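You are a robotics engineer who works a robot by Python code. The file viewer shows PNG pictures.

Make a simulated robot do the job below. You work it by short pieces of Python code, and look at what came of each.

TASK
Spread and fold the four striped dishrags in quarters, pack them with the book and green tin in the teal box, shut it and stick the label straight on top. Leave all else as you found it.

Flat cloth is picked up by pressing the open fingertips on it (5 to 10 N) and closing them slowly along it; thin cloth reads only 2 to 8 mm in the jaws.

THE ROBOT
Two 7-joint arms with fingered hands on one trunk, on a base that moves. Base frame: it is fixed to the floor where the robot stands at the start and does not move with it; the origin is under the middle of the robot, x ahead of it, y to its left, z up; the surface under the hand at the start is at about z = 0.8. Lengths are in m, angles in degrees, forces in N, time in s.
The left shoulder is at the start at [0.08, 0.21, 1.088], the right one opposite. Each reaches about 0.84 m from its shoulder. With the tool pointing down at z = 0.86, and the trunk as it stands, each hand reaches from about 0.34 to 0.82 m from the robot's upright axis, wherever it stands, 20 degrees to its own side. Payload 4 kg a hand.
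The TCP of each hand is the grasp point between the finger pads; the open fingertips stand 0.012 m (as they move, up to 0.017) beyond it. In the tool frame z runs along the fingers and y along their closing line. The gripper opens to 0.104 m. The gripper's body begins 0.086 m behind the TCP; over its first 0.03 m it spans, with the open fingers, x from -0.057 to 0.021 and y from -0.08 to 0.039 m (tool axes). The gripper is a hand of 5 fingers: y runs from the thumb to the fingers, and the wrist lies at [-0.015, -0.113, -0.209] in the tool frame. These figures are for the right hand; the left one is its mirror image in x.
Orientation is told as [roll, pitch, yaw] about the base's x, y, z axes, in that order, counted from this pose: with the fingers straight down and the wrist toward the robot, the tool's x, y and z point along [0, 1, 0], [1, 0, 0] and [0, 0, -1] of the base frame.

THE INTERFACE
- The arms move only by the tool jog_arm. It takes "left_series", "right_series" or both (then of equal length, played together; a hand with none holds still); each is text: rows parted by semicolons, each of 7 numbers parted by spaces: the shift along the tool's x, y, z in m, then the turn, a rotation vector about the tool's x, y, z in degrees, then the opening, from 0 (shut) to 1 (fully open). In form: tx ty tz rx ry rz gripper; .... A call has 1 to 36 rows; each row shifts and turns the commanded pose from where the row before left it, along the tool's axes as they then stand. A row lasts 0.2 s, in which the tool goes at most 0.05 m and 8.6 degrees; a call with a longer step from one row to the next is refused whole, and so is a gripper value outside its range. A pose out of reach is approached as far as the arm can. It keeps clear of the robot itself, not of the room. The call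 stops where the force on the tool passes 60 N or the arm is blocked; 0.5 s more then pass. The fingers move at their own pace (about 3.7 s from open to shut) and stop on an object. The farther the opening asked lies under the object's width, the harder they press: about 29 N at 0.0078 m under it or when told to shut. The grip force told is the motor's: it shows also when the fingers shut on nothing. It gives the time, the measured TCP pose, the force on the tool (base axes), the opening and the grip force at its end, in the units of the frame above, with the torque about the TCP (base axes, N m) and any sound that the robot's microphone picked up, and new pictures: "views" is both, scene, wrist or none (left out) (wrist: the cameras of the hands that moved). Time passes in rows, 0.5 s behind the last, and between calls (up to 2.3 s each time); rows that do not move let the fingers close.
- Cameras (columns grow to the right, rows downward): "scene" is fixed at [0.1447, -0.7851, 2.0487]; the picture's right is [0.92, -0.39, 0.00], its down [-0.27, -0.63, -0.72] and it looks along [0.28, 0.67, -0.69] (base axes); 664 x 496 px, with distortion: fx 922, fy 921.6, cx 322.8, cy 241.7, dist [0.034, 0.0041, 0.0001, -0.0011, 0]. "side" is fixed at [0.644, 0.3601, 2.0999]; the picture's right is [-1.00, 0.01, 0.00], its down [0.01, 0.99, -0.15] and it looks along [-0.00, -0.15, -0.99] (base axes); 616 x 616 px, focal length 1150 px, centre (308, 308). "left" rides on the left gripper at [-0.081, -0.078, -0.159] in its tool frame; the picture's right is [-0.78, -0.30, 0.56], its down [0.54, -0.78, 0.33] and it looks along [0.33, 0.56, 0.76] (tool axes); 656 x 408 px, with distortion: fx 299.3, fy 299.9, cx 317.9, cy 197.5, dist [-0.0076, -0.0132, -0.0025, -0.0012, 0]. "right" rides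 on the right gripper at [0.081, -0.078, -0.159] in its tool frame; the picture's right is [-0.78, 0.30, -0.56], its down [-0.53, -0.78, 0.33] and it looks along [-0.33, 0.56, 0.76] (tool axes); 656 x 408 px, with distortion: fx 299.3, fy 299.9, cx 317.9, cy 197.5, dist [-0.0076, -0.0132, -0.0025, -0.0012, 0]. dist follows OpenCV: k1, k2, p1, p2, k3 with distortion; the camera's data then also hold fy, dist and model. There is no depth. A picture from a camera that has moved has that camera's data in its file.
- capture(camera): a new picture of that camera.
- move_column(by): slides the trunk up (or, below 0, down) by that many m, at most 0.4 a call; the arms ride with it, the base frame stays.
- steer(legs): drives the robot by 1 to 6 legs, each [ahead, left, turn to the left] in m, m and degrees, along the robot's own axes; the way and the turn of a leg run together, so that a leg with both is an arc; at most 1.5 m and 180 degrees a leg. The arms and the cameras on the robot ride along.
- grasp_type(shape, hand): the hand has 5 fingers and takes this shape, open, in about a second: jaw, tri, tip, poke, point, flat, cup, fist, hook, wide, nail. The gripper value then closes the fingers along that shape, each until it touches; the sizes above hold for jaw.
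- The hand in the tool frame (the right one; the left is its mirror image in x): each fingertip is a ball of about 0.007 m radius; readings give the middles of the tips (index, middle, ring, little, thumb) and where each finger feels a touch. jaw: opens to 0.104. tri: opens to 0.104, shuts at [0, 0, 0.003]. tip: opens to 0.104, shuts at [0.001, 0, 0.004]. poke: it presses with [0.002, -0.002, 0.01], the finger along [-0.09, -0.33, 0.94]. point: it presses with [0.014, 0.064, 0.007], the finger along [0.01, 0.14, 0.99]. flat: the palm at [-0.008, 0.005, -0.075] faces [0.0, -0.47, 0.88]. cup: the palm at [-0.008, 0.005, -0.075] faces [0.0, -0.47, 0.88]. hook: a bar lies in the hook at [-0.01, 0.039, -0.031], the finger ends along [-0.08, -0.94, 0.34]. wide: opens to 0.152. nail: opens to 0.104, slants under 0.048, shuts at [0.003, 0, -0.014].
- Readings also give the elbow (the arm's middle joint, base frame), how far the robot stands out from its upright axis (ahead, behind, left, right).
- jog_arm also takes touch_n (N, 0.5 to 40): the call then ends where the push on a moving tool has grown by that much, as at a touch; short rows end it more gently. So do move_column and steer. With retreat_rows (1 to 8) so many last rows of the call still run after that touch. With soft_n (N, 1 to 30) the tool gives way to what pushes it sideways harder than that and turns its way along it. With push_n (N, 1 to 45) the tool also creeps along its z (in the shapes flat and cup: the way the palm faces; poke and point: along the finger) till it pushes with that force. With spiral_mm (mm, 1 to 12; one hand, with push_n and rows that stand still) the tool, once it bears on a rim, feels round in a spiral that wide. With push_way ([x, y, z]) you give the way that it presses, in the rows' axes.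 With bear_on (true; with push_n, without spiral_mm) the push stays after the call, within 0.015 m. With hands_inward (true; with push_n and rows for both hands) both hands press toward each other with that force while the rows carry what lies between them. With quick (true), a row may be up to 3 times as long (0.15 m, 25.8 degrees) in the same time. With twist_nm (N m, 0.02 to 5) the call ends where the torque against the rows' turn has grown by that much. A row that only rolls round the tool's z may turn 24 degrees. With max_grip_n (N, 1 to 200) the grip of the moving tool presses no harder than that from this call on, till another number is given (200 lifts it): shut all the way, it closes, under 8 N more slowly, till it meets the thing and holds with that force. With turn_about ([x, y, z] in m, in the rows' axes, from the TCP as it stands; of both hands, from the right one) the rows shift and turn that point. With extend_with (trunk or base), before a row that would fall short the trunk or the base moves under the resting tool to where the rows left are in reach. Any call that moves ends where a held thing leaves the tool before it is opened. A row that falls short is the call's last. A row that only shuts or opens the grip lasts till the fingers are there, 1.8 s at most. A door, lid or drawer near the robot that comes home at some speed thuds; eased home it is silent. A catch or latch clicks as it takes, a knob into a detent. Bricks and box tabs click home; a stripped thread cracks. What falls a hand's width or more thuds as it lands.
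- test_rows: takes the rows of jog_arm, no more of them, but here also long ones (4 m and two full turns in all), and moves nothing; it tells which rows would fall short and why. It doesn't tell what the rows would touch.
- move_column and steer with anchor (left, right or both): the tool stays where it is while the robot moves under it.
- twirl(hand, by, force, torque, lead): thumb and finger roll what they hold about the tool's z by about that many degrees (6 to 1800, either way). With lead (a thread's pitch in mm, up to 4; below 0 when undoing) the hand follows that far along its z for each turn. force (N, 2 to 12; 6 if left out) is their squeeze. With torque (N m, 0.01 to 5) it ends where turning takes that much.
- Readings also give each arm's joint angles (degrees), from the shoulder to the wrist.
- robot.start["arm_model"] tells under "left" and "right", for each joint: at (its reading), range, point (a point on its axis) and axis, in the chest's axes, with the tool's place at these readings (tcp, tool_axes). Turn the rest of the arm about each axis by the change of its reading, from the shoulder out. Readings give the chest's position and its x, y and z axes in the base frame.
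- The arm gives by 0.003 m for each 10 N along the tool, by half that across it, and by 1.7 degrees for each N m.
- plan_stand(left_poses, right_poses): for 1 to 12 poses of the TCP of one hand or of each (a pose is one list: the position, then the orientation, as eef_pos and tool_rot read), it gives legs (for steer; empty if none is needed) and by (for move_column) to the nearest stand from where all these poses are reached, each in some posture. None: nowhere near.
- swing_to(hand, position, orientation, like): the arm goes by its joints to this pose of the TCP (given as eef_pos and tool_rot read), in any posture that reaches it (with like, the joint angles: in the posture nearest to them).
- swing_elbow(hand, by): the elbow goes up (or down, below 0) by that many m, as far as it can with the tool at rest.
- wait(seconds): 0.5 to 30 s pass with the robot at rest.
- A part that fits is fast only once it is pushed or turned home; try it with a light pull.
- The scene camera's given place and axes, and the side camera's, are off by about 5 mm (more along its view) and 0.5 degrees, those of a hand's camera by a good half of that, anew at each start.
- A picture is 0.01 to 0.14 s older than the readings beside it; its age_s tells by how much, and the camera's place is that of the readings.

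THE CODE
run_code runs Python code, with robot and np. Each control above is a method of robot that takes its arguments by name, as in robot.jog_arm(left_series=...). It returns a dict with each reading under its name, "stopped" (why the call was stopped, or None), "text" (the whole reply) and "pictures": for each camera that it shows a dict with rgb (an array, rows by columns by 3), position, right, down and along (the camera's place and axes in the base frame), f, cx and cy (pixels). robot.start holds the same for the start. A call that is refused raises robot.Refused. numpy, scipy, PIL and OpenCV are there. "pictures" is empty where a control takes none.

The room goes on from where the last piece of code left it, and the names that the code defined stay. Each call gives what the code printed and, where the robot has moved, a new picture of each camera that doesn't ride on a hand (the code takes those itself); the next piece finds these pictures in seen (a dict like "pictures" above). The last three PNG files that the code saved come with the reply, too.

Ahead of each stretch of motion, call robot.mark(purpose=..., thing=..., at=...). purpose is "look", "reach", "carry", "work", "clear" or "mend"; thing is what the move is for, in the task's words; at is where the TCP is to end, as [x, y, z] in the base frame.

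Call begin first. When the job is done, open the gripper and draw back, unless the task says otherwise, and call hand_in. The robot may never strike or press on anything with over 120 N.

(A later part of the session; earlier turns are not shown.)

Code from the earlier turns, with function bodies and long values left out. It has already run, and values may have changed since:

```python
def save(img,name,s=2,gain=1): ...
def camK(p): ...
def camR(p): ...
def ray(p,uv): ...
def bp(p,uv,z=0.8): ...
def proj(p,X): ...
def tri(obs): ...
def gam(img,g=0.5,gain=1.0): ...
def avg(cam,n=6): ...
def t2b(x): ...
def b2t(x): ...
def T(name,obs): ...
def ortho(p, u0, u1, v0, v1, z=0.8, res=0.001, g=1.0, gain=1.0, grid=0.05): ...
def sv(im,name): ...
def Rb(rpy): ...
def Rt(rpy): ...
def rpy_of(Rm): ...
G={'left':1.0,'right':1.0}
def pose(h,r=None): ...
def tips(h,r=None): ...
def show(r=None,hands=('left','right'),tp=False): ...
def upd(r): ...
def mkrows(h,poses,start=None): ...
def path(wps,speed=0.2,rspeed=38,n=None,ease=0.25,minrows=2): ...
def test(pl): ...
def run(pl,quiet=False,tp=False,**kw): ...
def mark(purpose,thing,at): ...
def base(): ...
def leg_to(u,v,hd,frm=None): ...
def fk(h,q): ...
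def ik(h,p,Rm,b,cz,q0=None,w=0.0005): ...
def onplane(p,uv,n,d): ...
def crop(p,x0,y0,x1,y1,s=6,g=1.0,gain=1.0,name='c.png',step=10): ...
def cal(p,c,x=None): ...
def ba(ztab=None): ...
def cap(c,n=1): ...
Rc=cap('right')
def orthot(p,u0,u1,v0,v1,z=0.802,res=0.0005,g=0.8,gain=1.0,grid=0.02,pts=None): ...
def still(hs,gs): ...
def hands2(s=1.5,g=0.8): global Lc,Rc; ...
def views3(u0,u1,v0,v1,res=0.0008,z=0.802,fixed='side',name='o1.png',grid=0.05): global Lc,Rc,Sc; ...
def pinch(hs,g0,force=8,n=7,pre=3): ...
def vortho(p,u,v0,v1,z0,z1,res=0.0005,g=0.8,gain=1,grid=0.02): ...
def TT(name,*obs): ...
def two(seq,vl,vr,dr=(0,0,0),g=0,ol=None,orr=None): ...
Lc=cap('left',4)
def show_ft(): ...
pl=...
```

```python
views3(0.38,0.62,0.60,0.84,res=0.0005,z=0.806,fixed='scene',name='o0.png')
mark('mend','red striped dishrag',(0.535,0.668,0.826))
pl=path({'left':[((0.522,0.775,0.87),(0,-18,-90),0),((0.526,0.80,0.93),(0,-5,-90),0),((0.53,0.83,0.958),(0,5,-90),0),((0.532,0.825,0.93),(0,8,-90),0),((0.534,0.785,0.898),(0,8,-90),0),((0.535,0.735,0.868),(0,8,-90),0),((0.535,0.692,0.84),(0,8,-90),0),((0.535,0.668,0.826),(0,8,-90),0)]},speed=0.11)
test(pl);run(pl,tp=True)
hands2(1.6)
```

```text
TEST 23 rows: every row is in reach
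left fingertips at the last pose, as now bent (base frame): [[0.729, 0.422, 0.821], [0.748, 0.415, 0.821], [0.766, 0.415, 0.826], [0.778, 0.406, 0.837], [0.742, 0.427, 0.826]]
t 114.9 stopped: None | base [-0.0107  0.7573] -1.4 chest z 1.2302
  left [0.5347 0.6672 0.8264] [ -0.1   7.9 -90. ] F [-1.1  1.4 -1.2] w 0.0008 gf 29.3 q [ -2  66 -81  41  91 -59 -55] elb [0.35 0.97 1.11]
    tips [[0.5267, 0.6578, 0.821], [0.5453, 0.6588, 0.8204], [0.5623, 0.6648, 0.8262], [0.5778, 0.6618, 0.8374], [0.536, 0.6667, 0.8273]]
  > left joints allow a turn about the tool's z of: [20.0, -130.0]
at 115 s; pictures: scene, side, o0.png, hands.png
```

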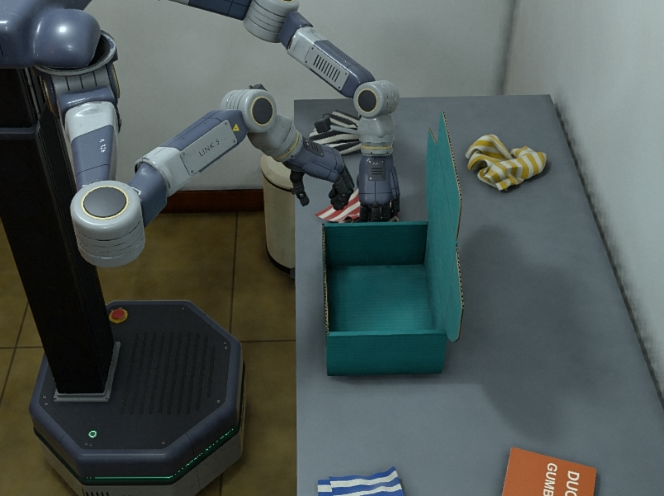

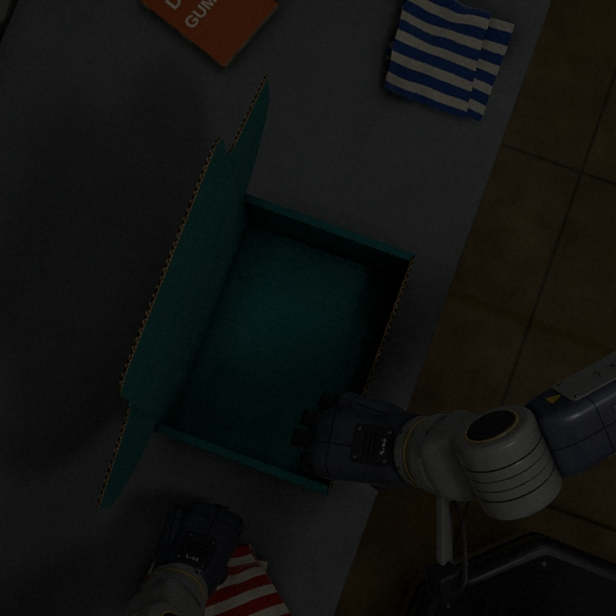

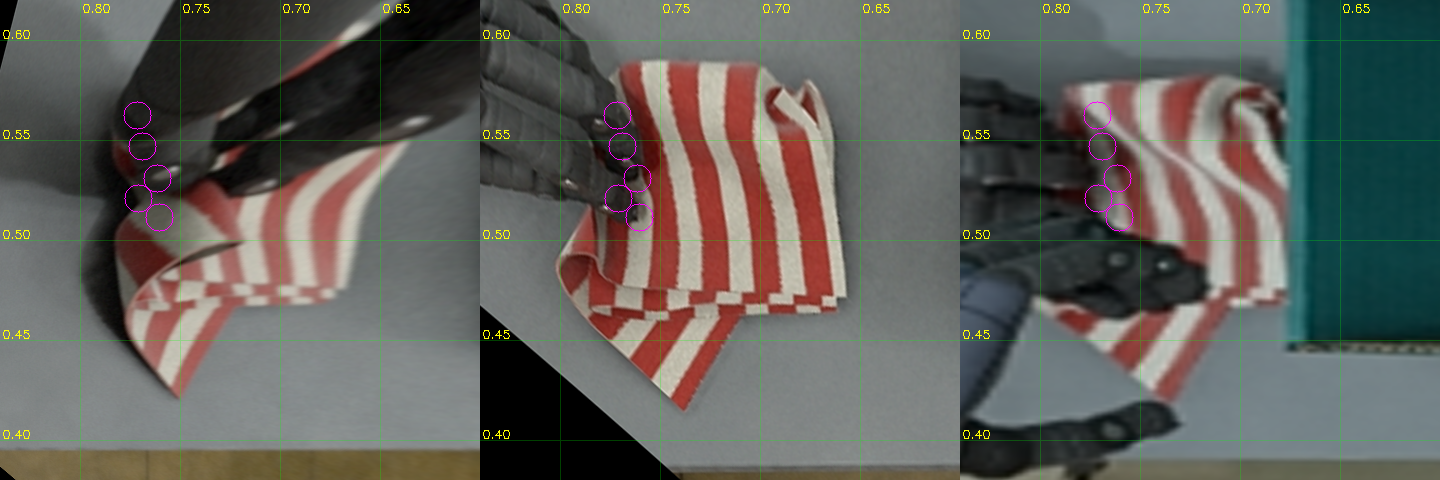

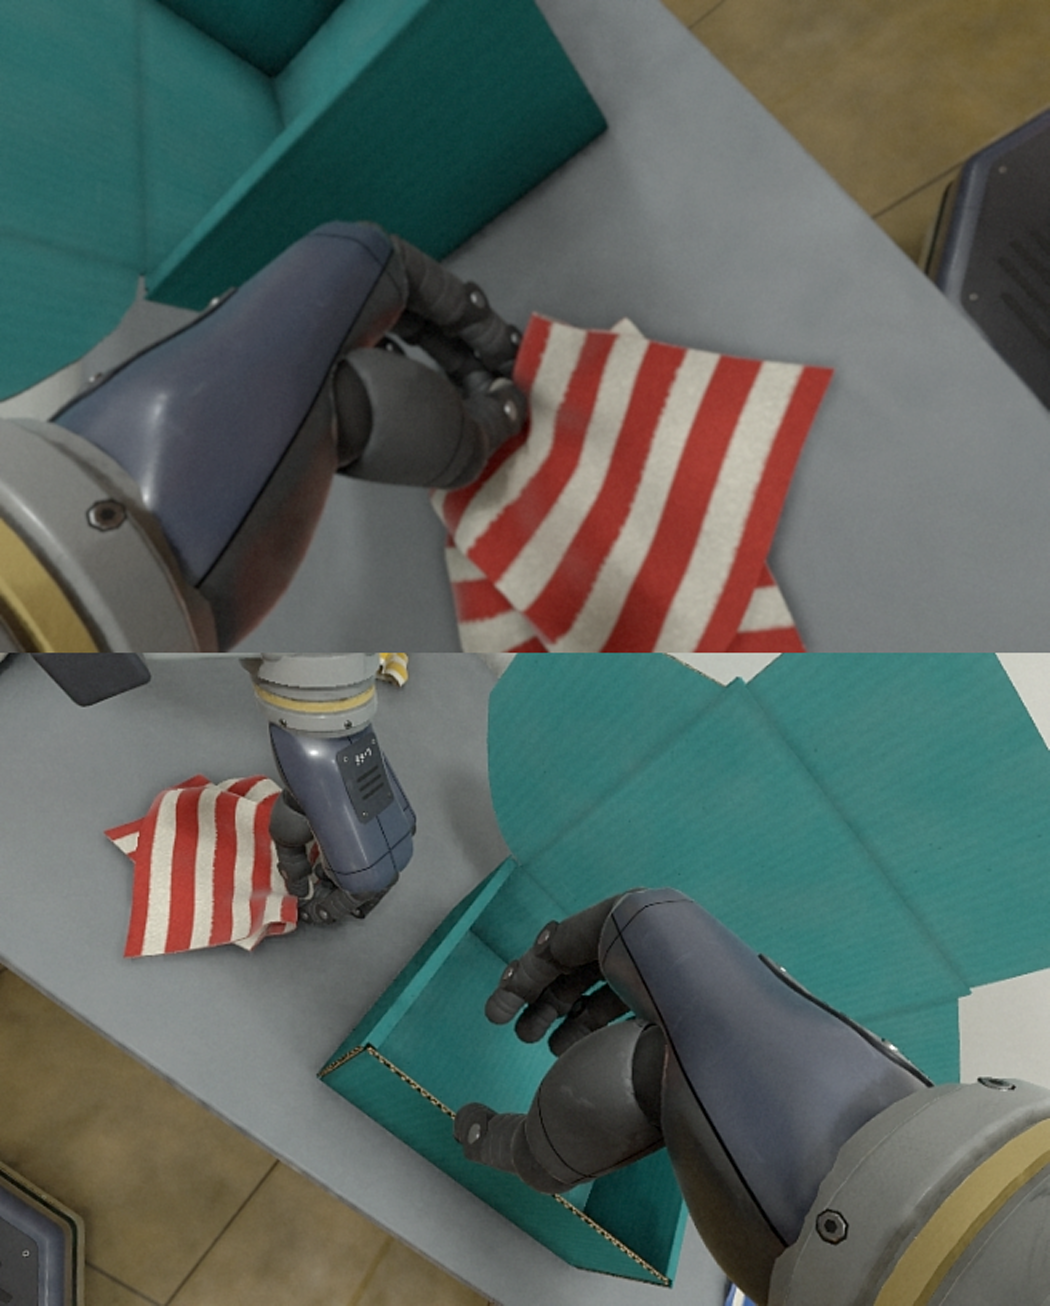

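```python
p,Rm=pose('left')
run({'left':[(p+np.array([0,-0.008*s,0.003*s]),Rm,0.3*s) for s in (0.25,0.5,0.75,1,1,1)]})
pl=path({'left':[((0.535,0.662,0.865),(0,5,-90),0.3),((0.50,0.72,0.90),(0,0,-65),0.3),((0.455,0.78,0.885),(0,0,-40),0.3)]},speed=0.13)
test(pl);run(pl,tp=True)
hands2(1.6)
views3(0.38,0.62,0.60,0.84,res=0.0005,z=0.808,fixed='scene',name='o0.png')
```

```text
t 116.3 stopped: None | base [-0.0107  0.7573] -1.4 chest z 1.2302
  left [0.535  0.6598 0.8294] [ -0.1   7.9 -90. ] F [-1.8  1.7 -0.5] w 0.0311 gf 0.1 q [ -3  66 -80  40  91 -59 -54] elb [0.35 0.97 1.11]
  > left_mean force: [-1.09, 2.16, -0.55]
  > right_mean force: [0.78, -0.37, -0.26]
  > left joints allow a turn about the tool's z of: [20.0, -120.0]
TEST 12 rows: every row is in reach
left fingertips at the last pose, as now bent (base frame): [[0.712, 0.539, 0.88], [0.727, 0.546, 0.88], [0.742, 0.554, 0.884], [0.755, 0.559, 0.896], [0.696, 0.581, 0.881]]
t 119.6 stopped: None | base [-0.0107  0.7573] -1.4 chest z 1.2307
  left [0.4551 0.7793 0.8846] [  0.1  -0.4 -40.3] F [-1.2  2.2  1.3] w 0.0314 gf 0.1 q [ 40  60 -97 103  41 -57  30] elb [0.26 1.15 1.08]
    tips [[0.4682, 0.7604, 0.8807], [0.4804, 0.7729, 0.8806], [0.491, 0.786, 0.8852], [0.5017, 0.7949, 0.8969], [0.4376, 0.7939, 0.8812]]
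  > left joints allow a turn about the tool's z of: [180.0, -140.0]
at 120 s; pictures: scene, side, hands.png, o0.png
```

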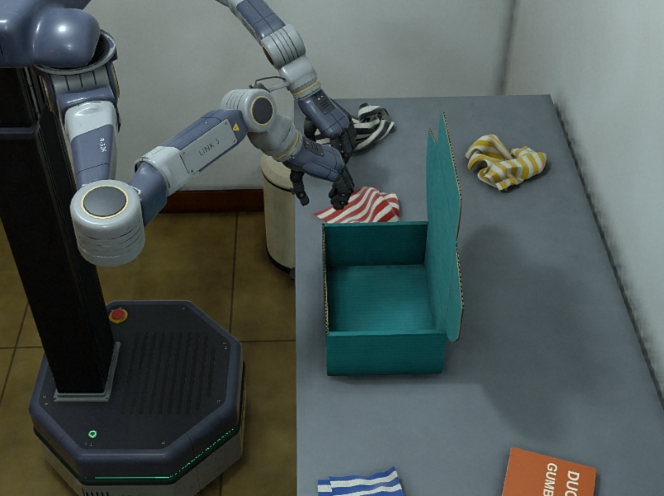

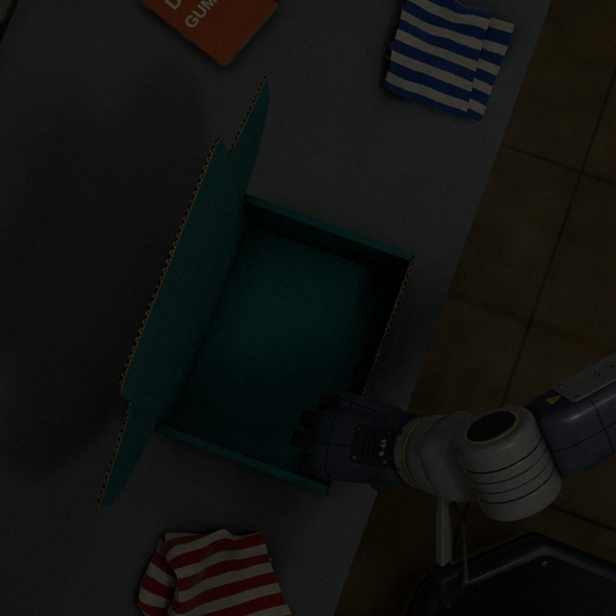

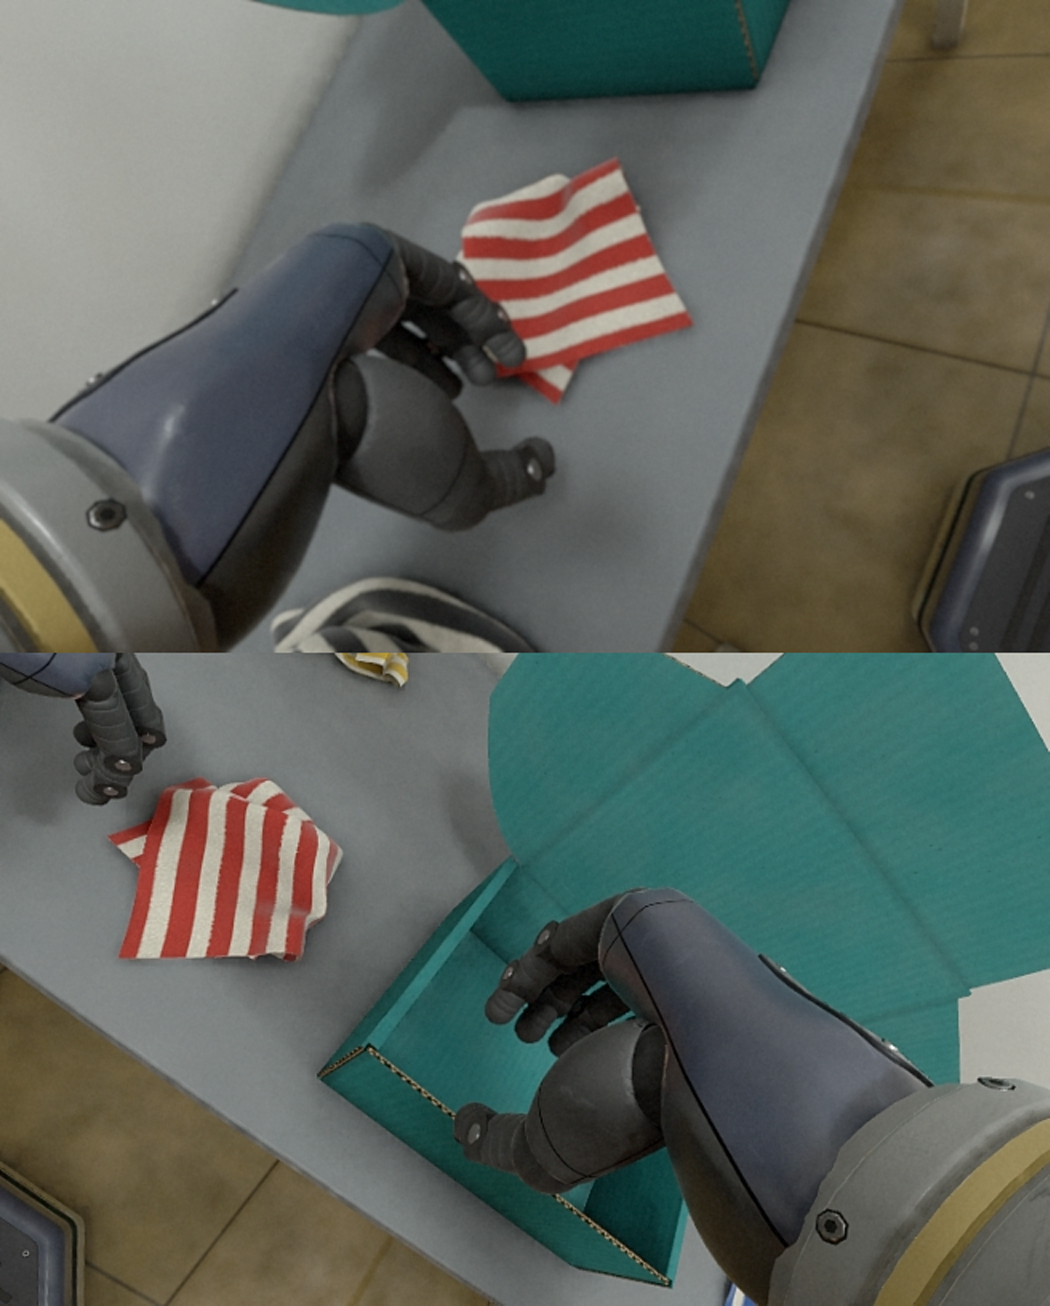

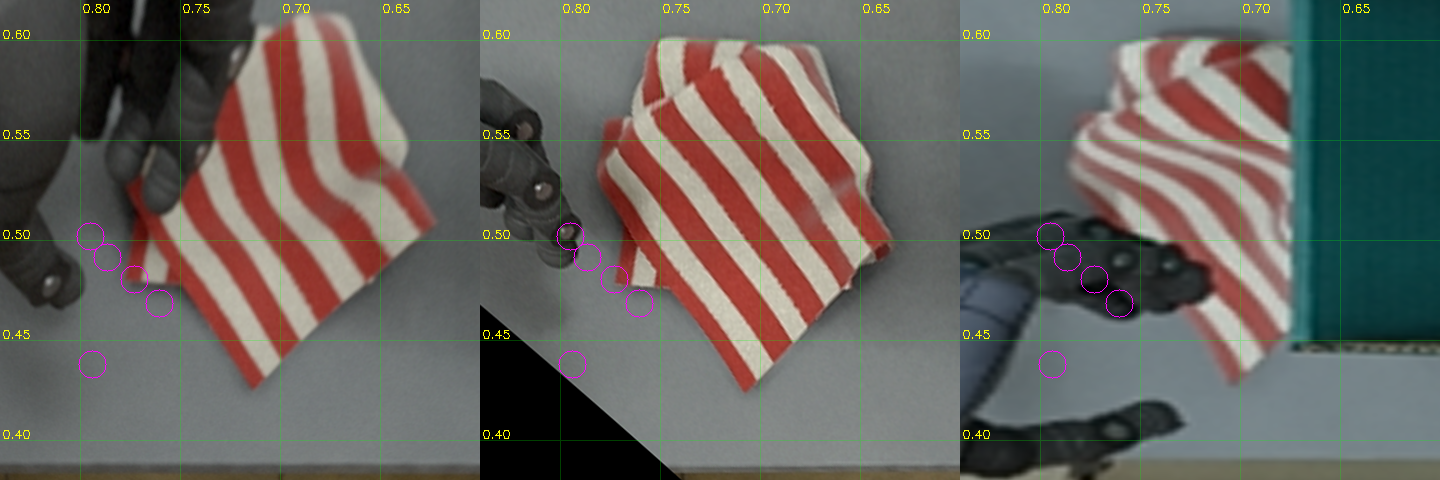

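```python
mark('mend','red striped dishrag',(0.448,0.706,0.814))
pl=path({'left':[((0.448,0.725,0.86),(0,0,-16),0.26),((0.448,0.707,0.83),(0,0,-8),0.26)]},speed=0.10)
test(pl);run(pl,tp=True)
hands2(1.0)
views3(0.39,0.53,0.64,0.80,res=0.00035,z=0.803,fixed='scene',name='o0.png',grid=0.02)
```

```text
TEST 7 rows: every row is in reach
left fingertips at the last pose, as now bent (base frame): [[0.69, 0.48, 0.826], [0.699, 0.495, 0.826], [0.708, 0.51, 0.83], [0.716, 0.521, 0.842], [0.654, 0.508, 0.827]]
t 121.9 stopped: None | base [-0.0107  0.7573] -1.4 chest z 1.2303
  left [0.4476 0.7071 0.8302] [ 0.1  0.5 -7.8] F [-1.1  1.4  1.5] w 0.0286 gf 0.1 q [ 14  46 -89  90  12 -78  72] elb [0.28 1.03 1.02]
    tips [[0.467, 0.6988, 0.8256], [0.4704, 0.7151, 0.827], [0.4728, 0.7317, 0.8304], [0.4763, 0.7456, 0.8423], [0.4258, 0.7107, 0.8272]]
  > left joints allow a turn about the tool's z of: [200.0, -130.0]
at 122 s; pictures: scene, side, hands.png, o0.png
```

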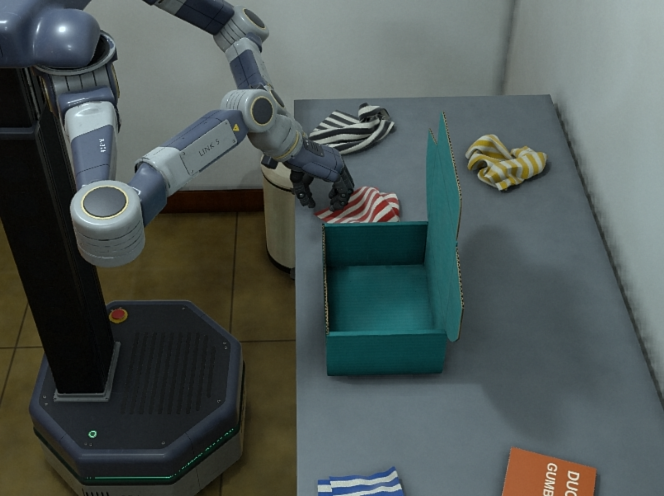

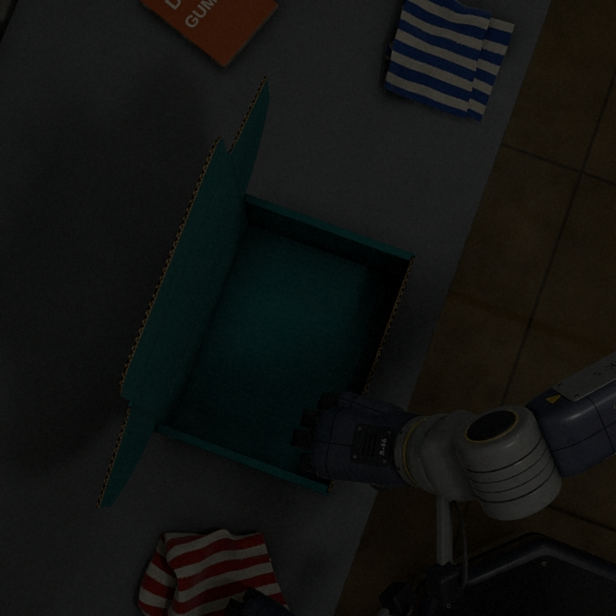

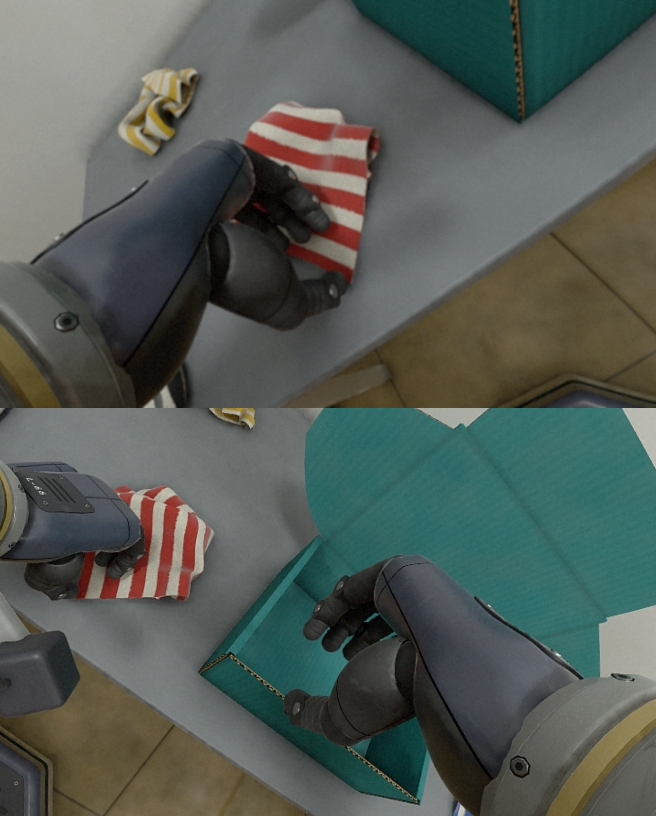

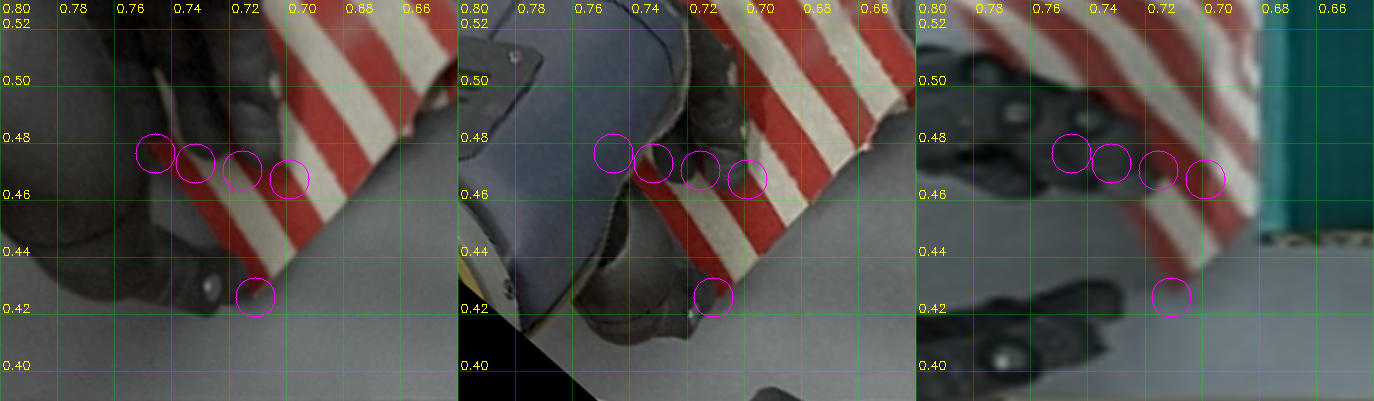

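```python
pl=path({'left':[((0.4495,0.7045,0.814),(0,0,-6),0.23)]},speed=0.05)
run(pl)
pinch(('left',),0.23,force=7,n=5)
hands2(1.6)
```

```text
t 123.1 stopped: None | base [-0.0107  0.7573] -1.4 chest z 1.2301
  left [0.4502 0.705  0.8142] [-0.  -0.4 -6. ] F [-1.2  0.9  0.9] w 0.0232 gf 0.0 q [ 13  45 -90  88   9 -77  76] elb [0.28 1.03 1.02]
  > left joints allow a turn about the tool's z of: [180.0, -100.0]
note: stopped in row 5 (left hand): the held thing left the tool; the commanded pose is now the measured one [0.0109]
t 126.9 stopped: stopped in row 6 (left hand): the held thing left the tool; the commanded pose is now the measured one | base [-0.0107  0.7573] -1.4 chest z 1.23
  left [0.4513 0.7049 0.8121] [-0.  -0.4 -6. ] F [-0.7  1.3  1.6] w 0.005 gf 16.5 q [ 13  45 -90  87   9 -77  76] elb [0.28 1.03 1.02]
    tips [[0.4576, 0.6988, 0.809], [0.4583, 0.7153, 0.8098], [0.4594, 0.7322, 0.8115], [0.4623, 0.7466, 0.8243], [0.4505, 0.7042, 0.8116]]
  > left_mean force: [-0.92, 1.91, 6.83]
  > right_mean force: [0.75, -0.13, -1.16]
  > left joints allow a turn about the tool's z of: [60.0, -100.0]
  > stopped in row 6 (left hand): the held thing left the tool; the commanded pose is now the measured one
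at 127 s; pictures: scene, side, hands.png
```

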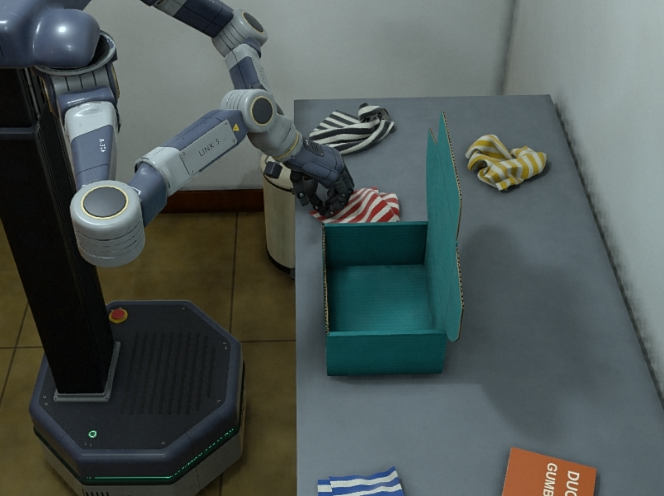

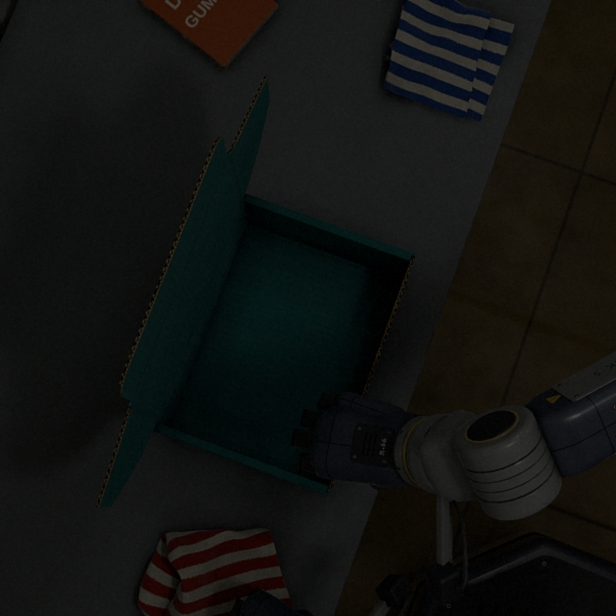

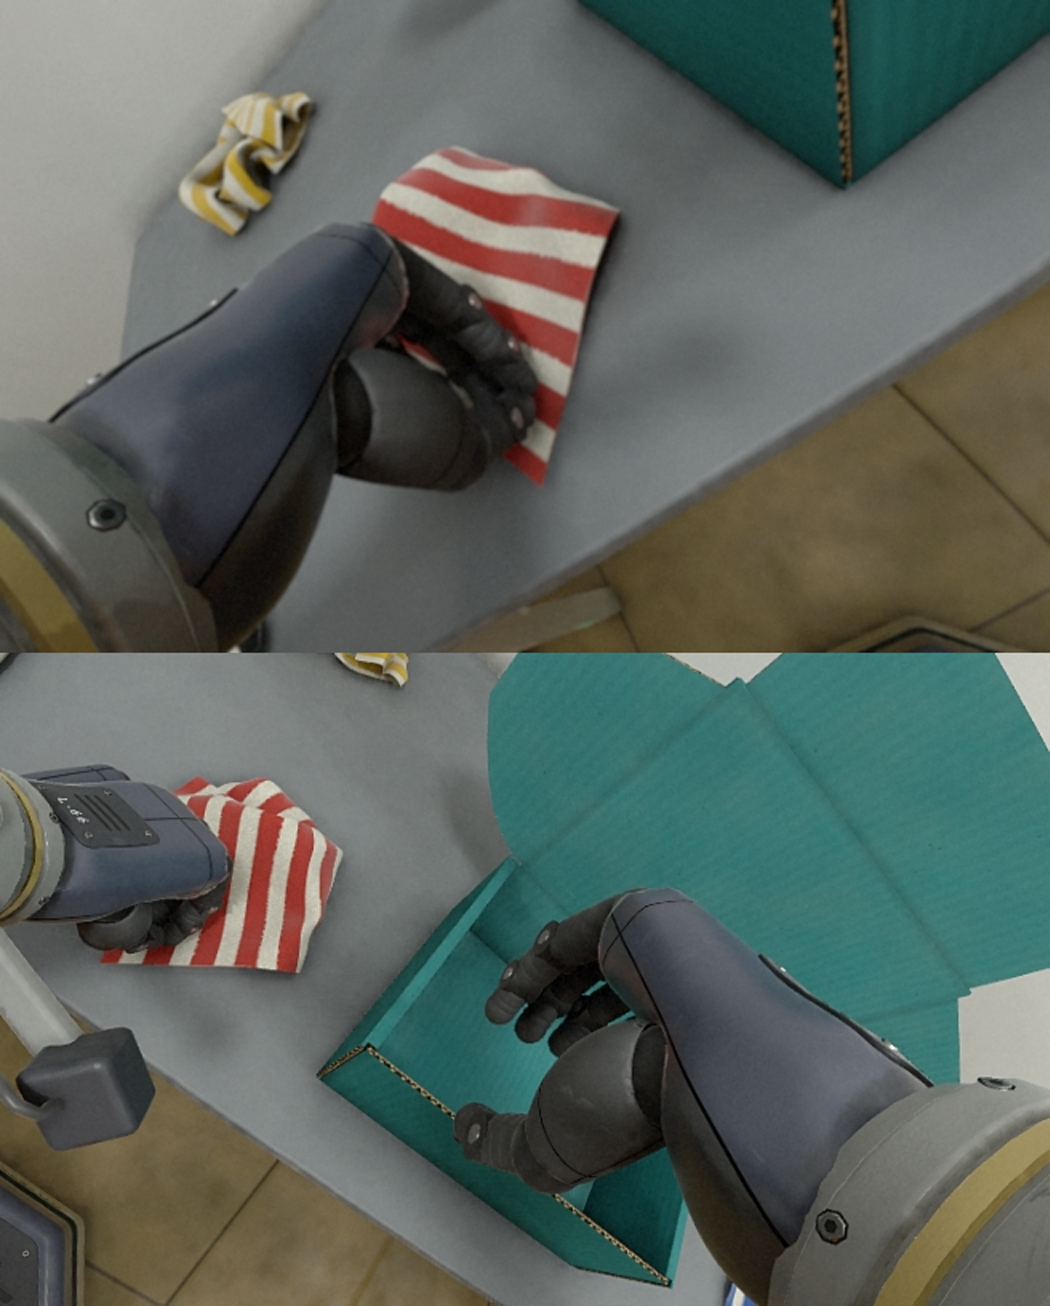

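```python
views3(0.39,0.62,0.61,0.80,res=0.0004,z=0.803,fixed='scene',name='o0.png',grid=0.02)
print(b2t(bp(Lc,(541/1.6,484/1.6),0.803)),b2t(bp(Rc,(101/1.6,(963-653)/1.6),0.803)))
G['left']=0.05
pl=path({'left':[((0.451,0.705,0.824),(0,-1,-6),0.05),((0.449,0.707,0.826),(0,-2.5,-6),0.31),((0.448,0.708,0.824),(0,-2.5,-6),0.31)]},n=7)
run(pl,tp=True)
views3(0.39,0.53,0.64,0.80,res=0.00035,z=0.803,fixed='scene',name='o1.png',grid=0.02)
```

```text
[0.4179 0.714  0.803 ] [0.4165 0.7122 0.803 ]
t 128.8 stopped: None | base [-0.0107  0.7573] -1.4 chest z 1.2301
  left [0.4479 0.7078 0.8237] [ 0.  -2.6 -6. ] F [-0.3  1.7  0.3] w 0.0311 gf 0.0 q [ 14  44 -91  91   6 -78  76] elb [0.28 1.03 1.02]
    tips [[0.47, 0.6991, 0.821], [0.4726, 0.716, 0.8204], [0.4747, 0.7332, 0.8248], [0.4765, 0.748, 0.837], [0.424, 0.7106, 0.8198]]
  > left joints allow a turn about the tool's z of: [60.0, -130.0]
at 129 s; pictures: scene, side, o0.png, o1.png
```

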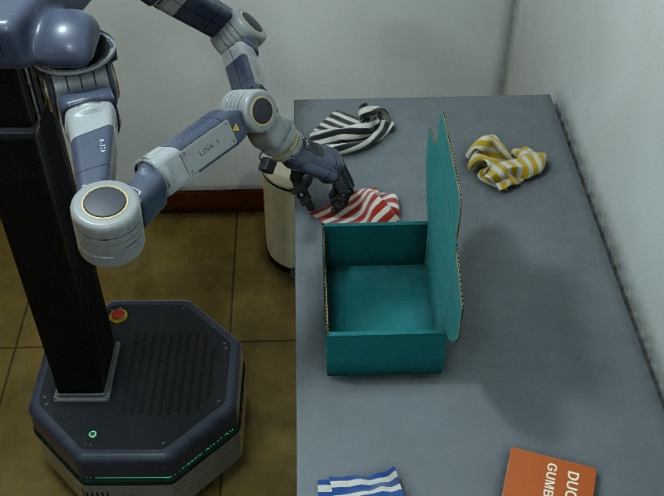

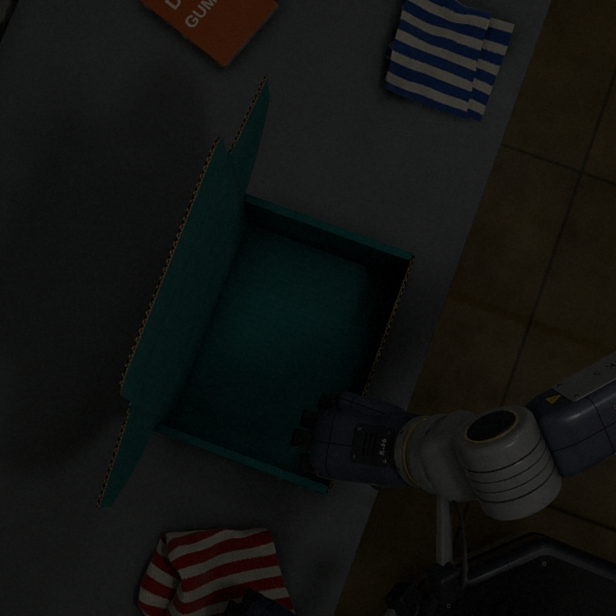

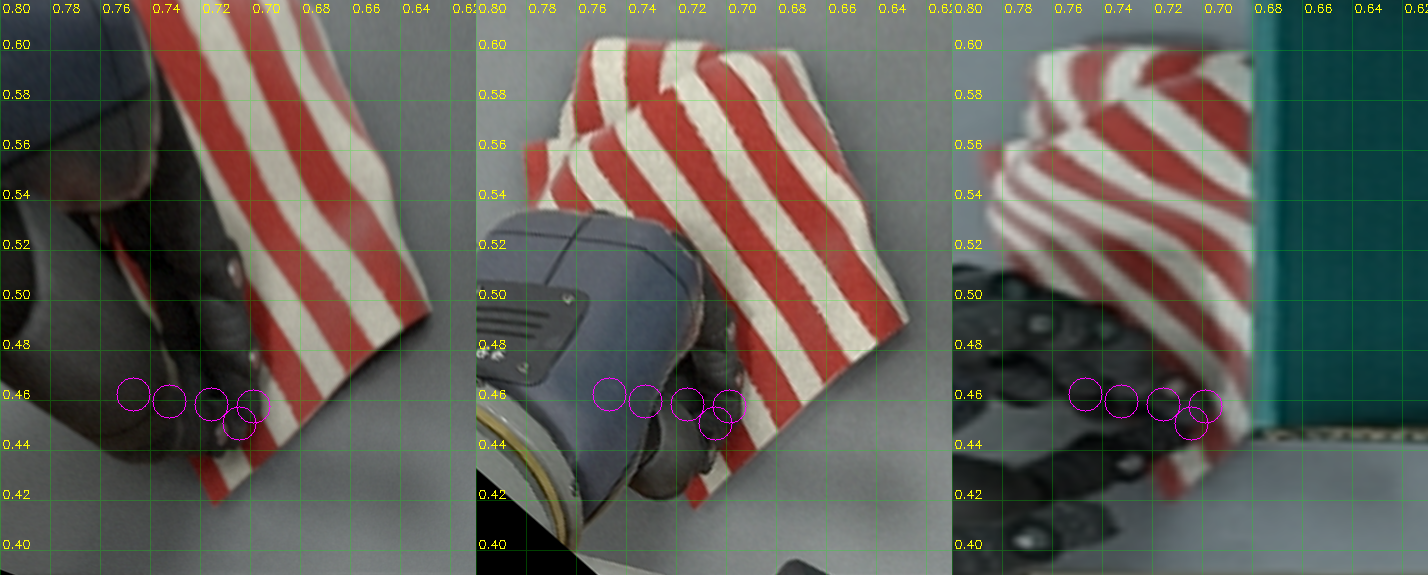

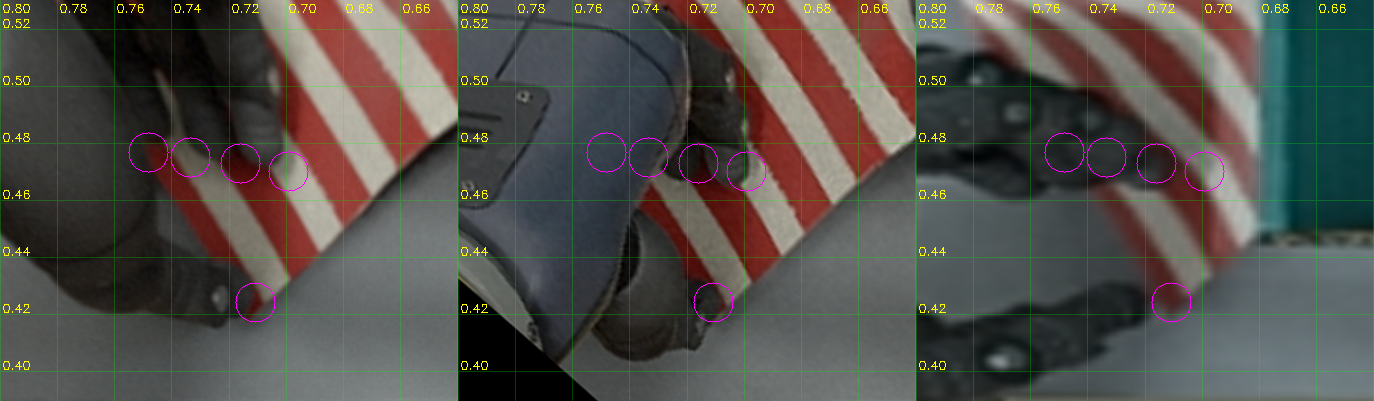

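```python
pl=path({'left':[((0.4495,0.708,0.814),(0,-3,-6),0.31)]},speed=0.05)
run(pl,quiet=True)
pinch(('left',),0.31,force=8,n=6)
hands2(1.6)
```

```text
note: stopped in row 7 (left hand): the held thing left the tool; the commanded pose is now the measured one [0.0109]
t 139.8 stopped: None | base [-0.0107  0.7573] -1.4 chest z 1.2301
  left [0.4507 0.708  0.8123] [ 0.1 -3.3 -5.9] F [-0.1  2.3  7.5] w 0.0 gf 29.0 q [ 15  43 -92  89   4 -76  77] elb [0.27 1.03 1.01]
    tips [[0.454, 0.7005, 0.8079], [0.4504, 0.7183, 0.8091], [0.4532, 0.7355, 0.8129], [0.4566, 0.75, 0.8248], [0.4534, 0.7092, 0.8101]]
  > left_mean force: [0.67, 1.98, 7.77]
  > right_mean force: [0.62, -0.09, -1.32]
  > left joints allow a turn about the tool's z of: [60.0, -130.0]
at 140 s; pictures: scene, side, hands.png
```

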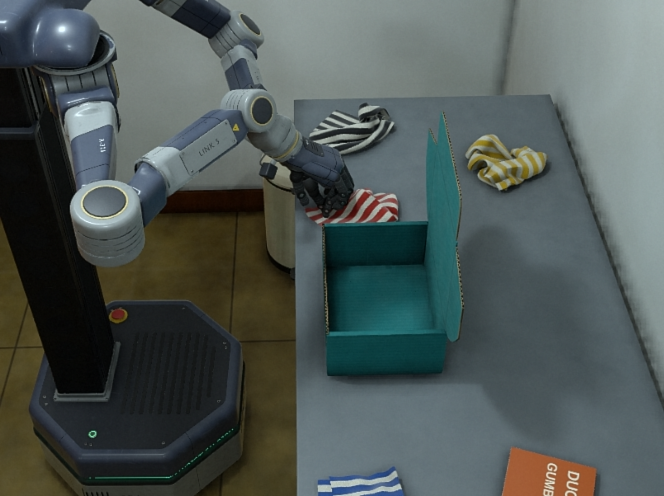

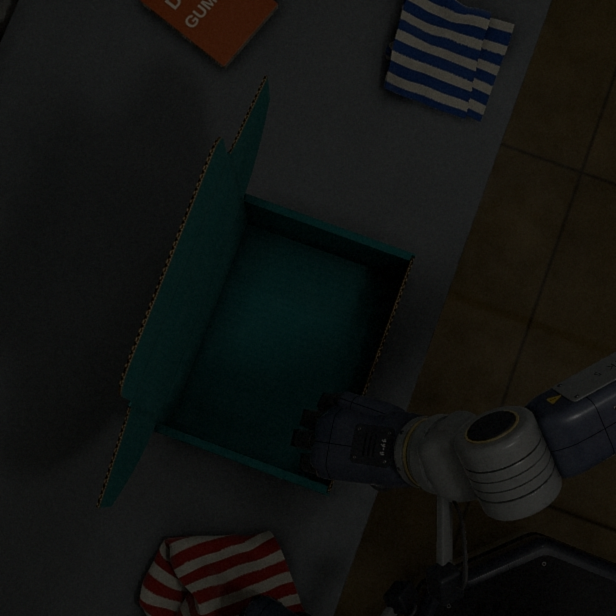

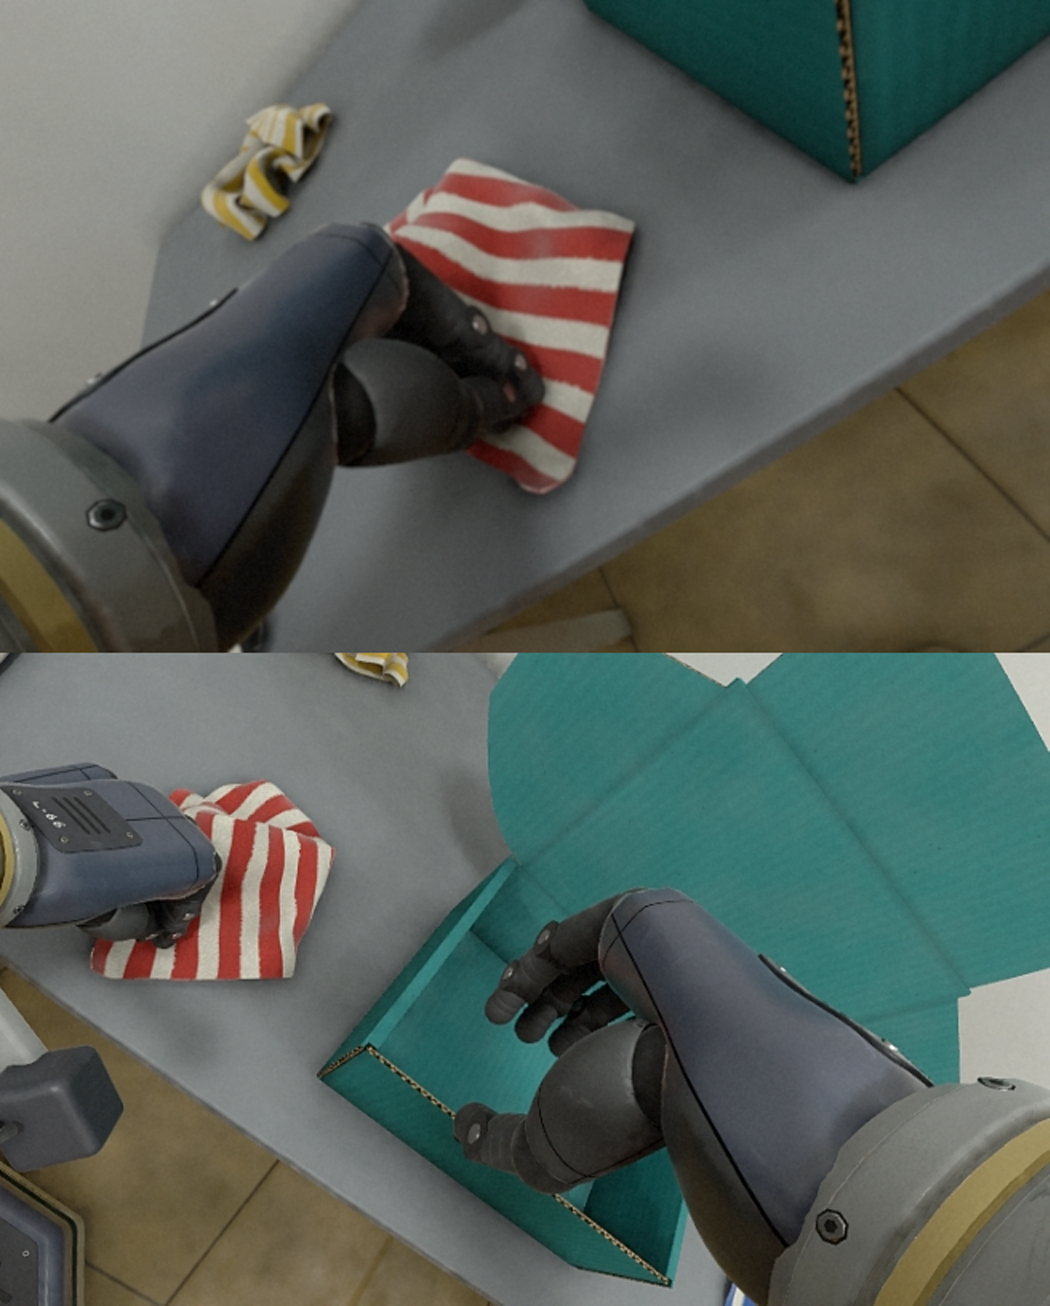

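```python
pl=path({'left':[((0.451,0.708,0.835),(0,-3,-10),0.05),((0.447,0.70,0.85),(0,-2,-35),0.3),((0.443,0.69,0.845),(0,-2,-53),0.42)]},speed=0.06,rspeed=30)
test(pl);run(pl,tp=True)
hands2(1.3)
views3(0.38,0.62,0.61,0.80,res=0.0004,z=0.803,fixed='scene',name='o0.png',grid=0.02)
```

```text
TEST 13 rows: every row is in reach
left fingertips at the last pose, as now bent (base frame): [[0.656, 0.477, 0.838], [0.673, 0.486, 0.839], [0.689, 0.489, 0.842], [0.704, 0.492, 0.854], [0.664, 0.479, 0.84]]
t 146.0 stopped: None | base [-0.0107  0.7573] -1.4 chest z 1.2294
  left [0.4417 0.6897 0.8417] [  0.1  -1.9 -52.9] F [-0.   1.7  1. ] w 0.0426 gf 0.1 q [  24   59 -100   91   41  -46   28] elb [0.31 1.09 1.08]
    tips [[0.4545, 0.662, 0.838], [0.4679, 0.6727, 0.8384], [0.4812, 0.6836, 0.8426], [0.4945, 0.6905, 0.8542], [0.425, 0.7135, 0.8379]]
  > left joints allow a turn about the tool's z of: [160.0, -140.0]
  off goal left [-0.0013 -0.0003 -0.0033]
at 146 s; pictures: scene, side, hands.png, o0.png
```

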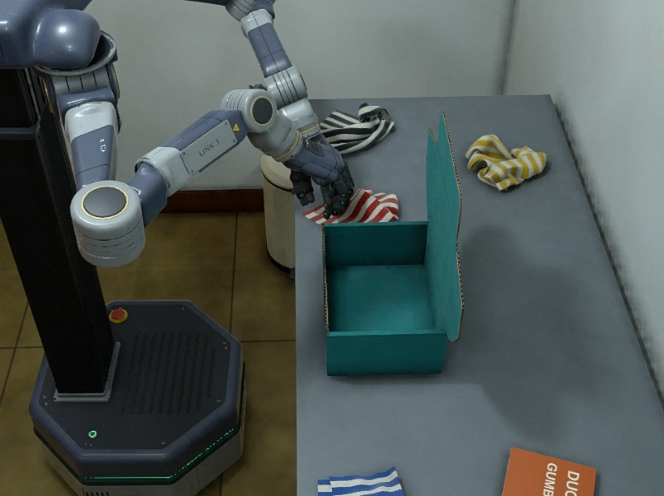

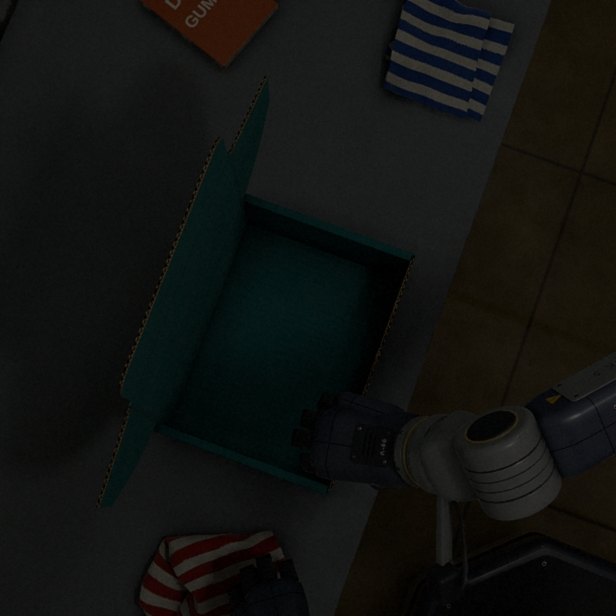

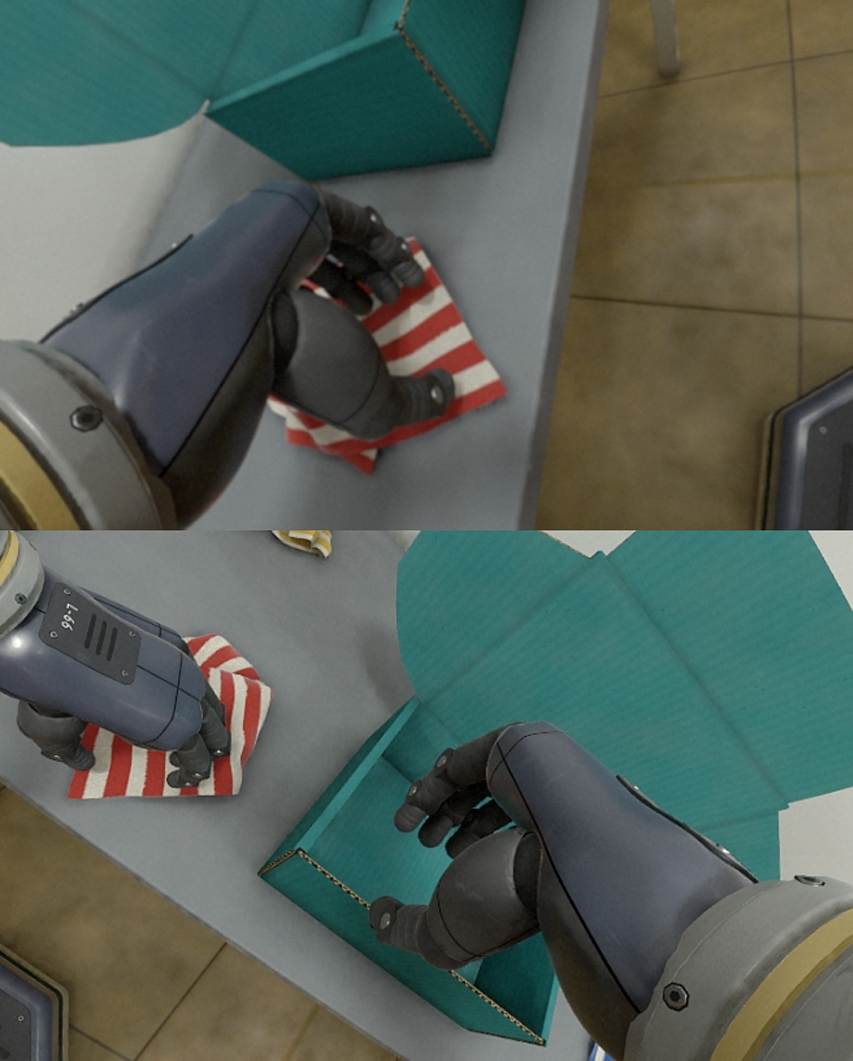

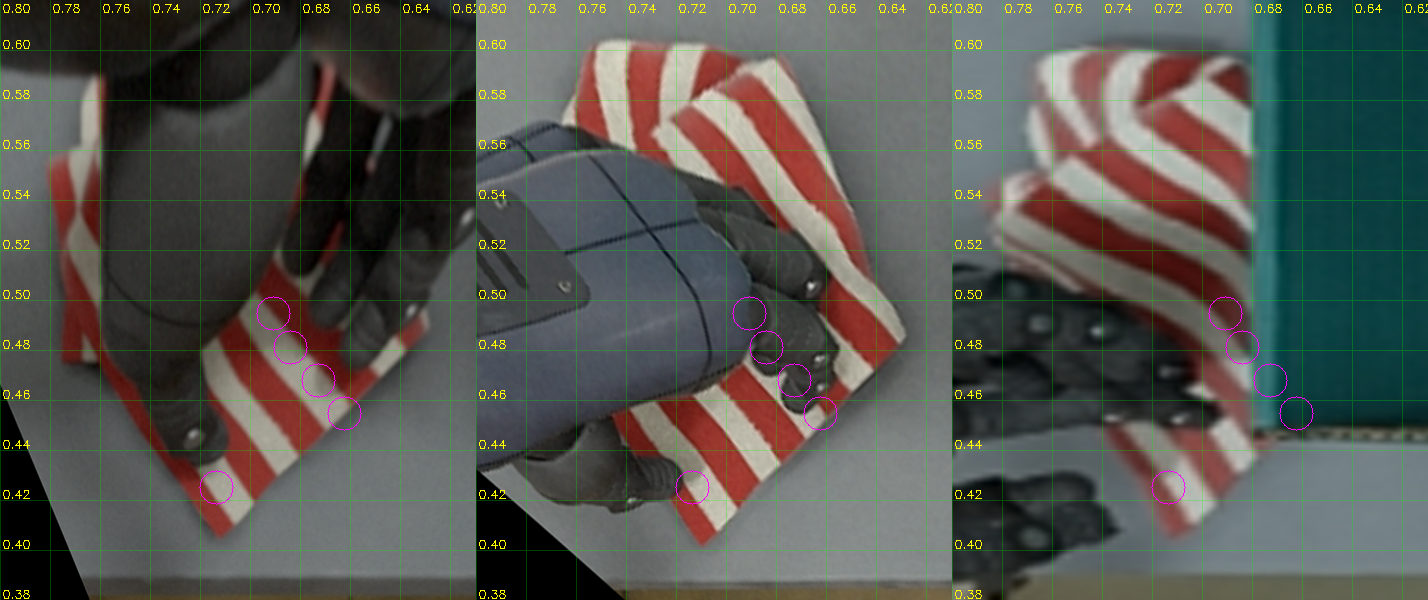

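```python
pl=path({'left':[((0.4485,0.684,0.825),(0,-2,-47),0.42),((0.449,0.6835,0.814),(0,-2,-47),0.42)]},speed=0.05)
run(pl,tp=True)
pinch(('left',),0.42,force=8,n=7)
hands2(1.6)
```

```text
t 147.1 stopped: None | base [-0.0107  0.7573] -1.4 chest z 1.2302
  left [0.4488 0.6833 0.8145] [ -0.3  -1.9 -47.1] F [-1.1  0.9  1.4] w 0.0428 gf 0.0 q [ 22  54 -99  87  33 -46  35] elb [0.3  1.07 1.06]
    tips [[0.4642, 0.6571, 0.8108], [0.4765, 0.669, 0.8111], [0.4886, 0.6813, 0.8152], [0.5012, 0.6895, 0.8267], [0.4297, 0.7053, 0.8107]]
  > left joints allow a turn about the tool's z of: [20.0, -140.0]
t 151.4 stopped: None | base [-0.0107  0.7573] -1.4 chest z 1.2302
  left [0.4487 0.6826 0.8127] [ -0.5  -2.4 -47.2] F [-2.2  2.5  9.9] w 0.007 gf 28.7 q [ 22  54 -99  86  33 -45  34] elb [0.3  1.07 1.06]
    tips [[0.4563, 0.6702, 0.8097], [0.4591, 0.6867, 0.8143], [0.4741, 0.6966, 0.8128], [0.4862, 0.7042, 0.825], [0.4492, 0.6837, 0.8136]]
  > left_mean force: [0.05, 0.96, 7.37]
  > right_mean force: [0.05, 0.02, -1.03]
  > left joints allow a turn about the tool's z of: [20.0, -140.0]
at 152 s; pictures: scene, side, hands.png
```

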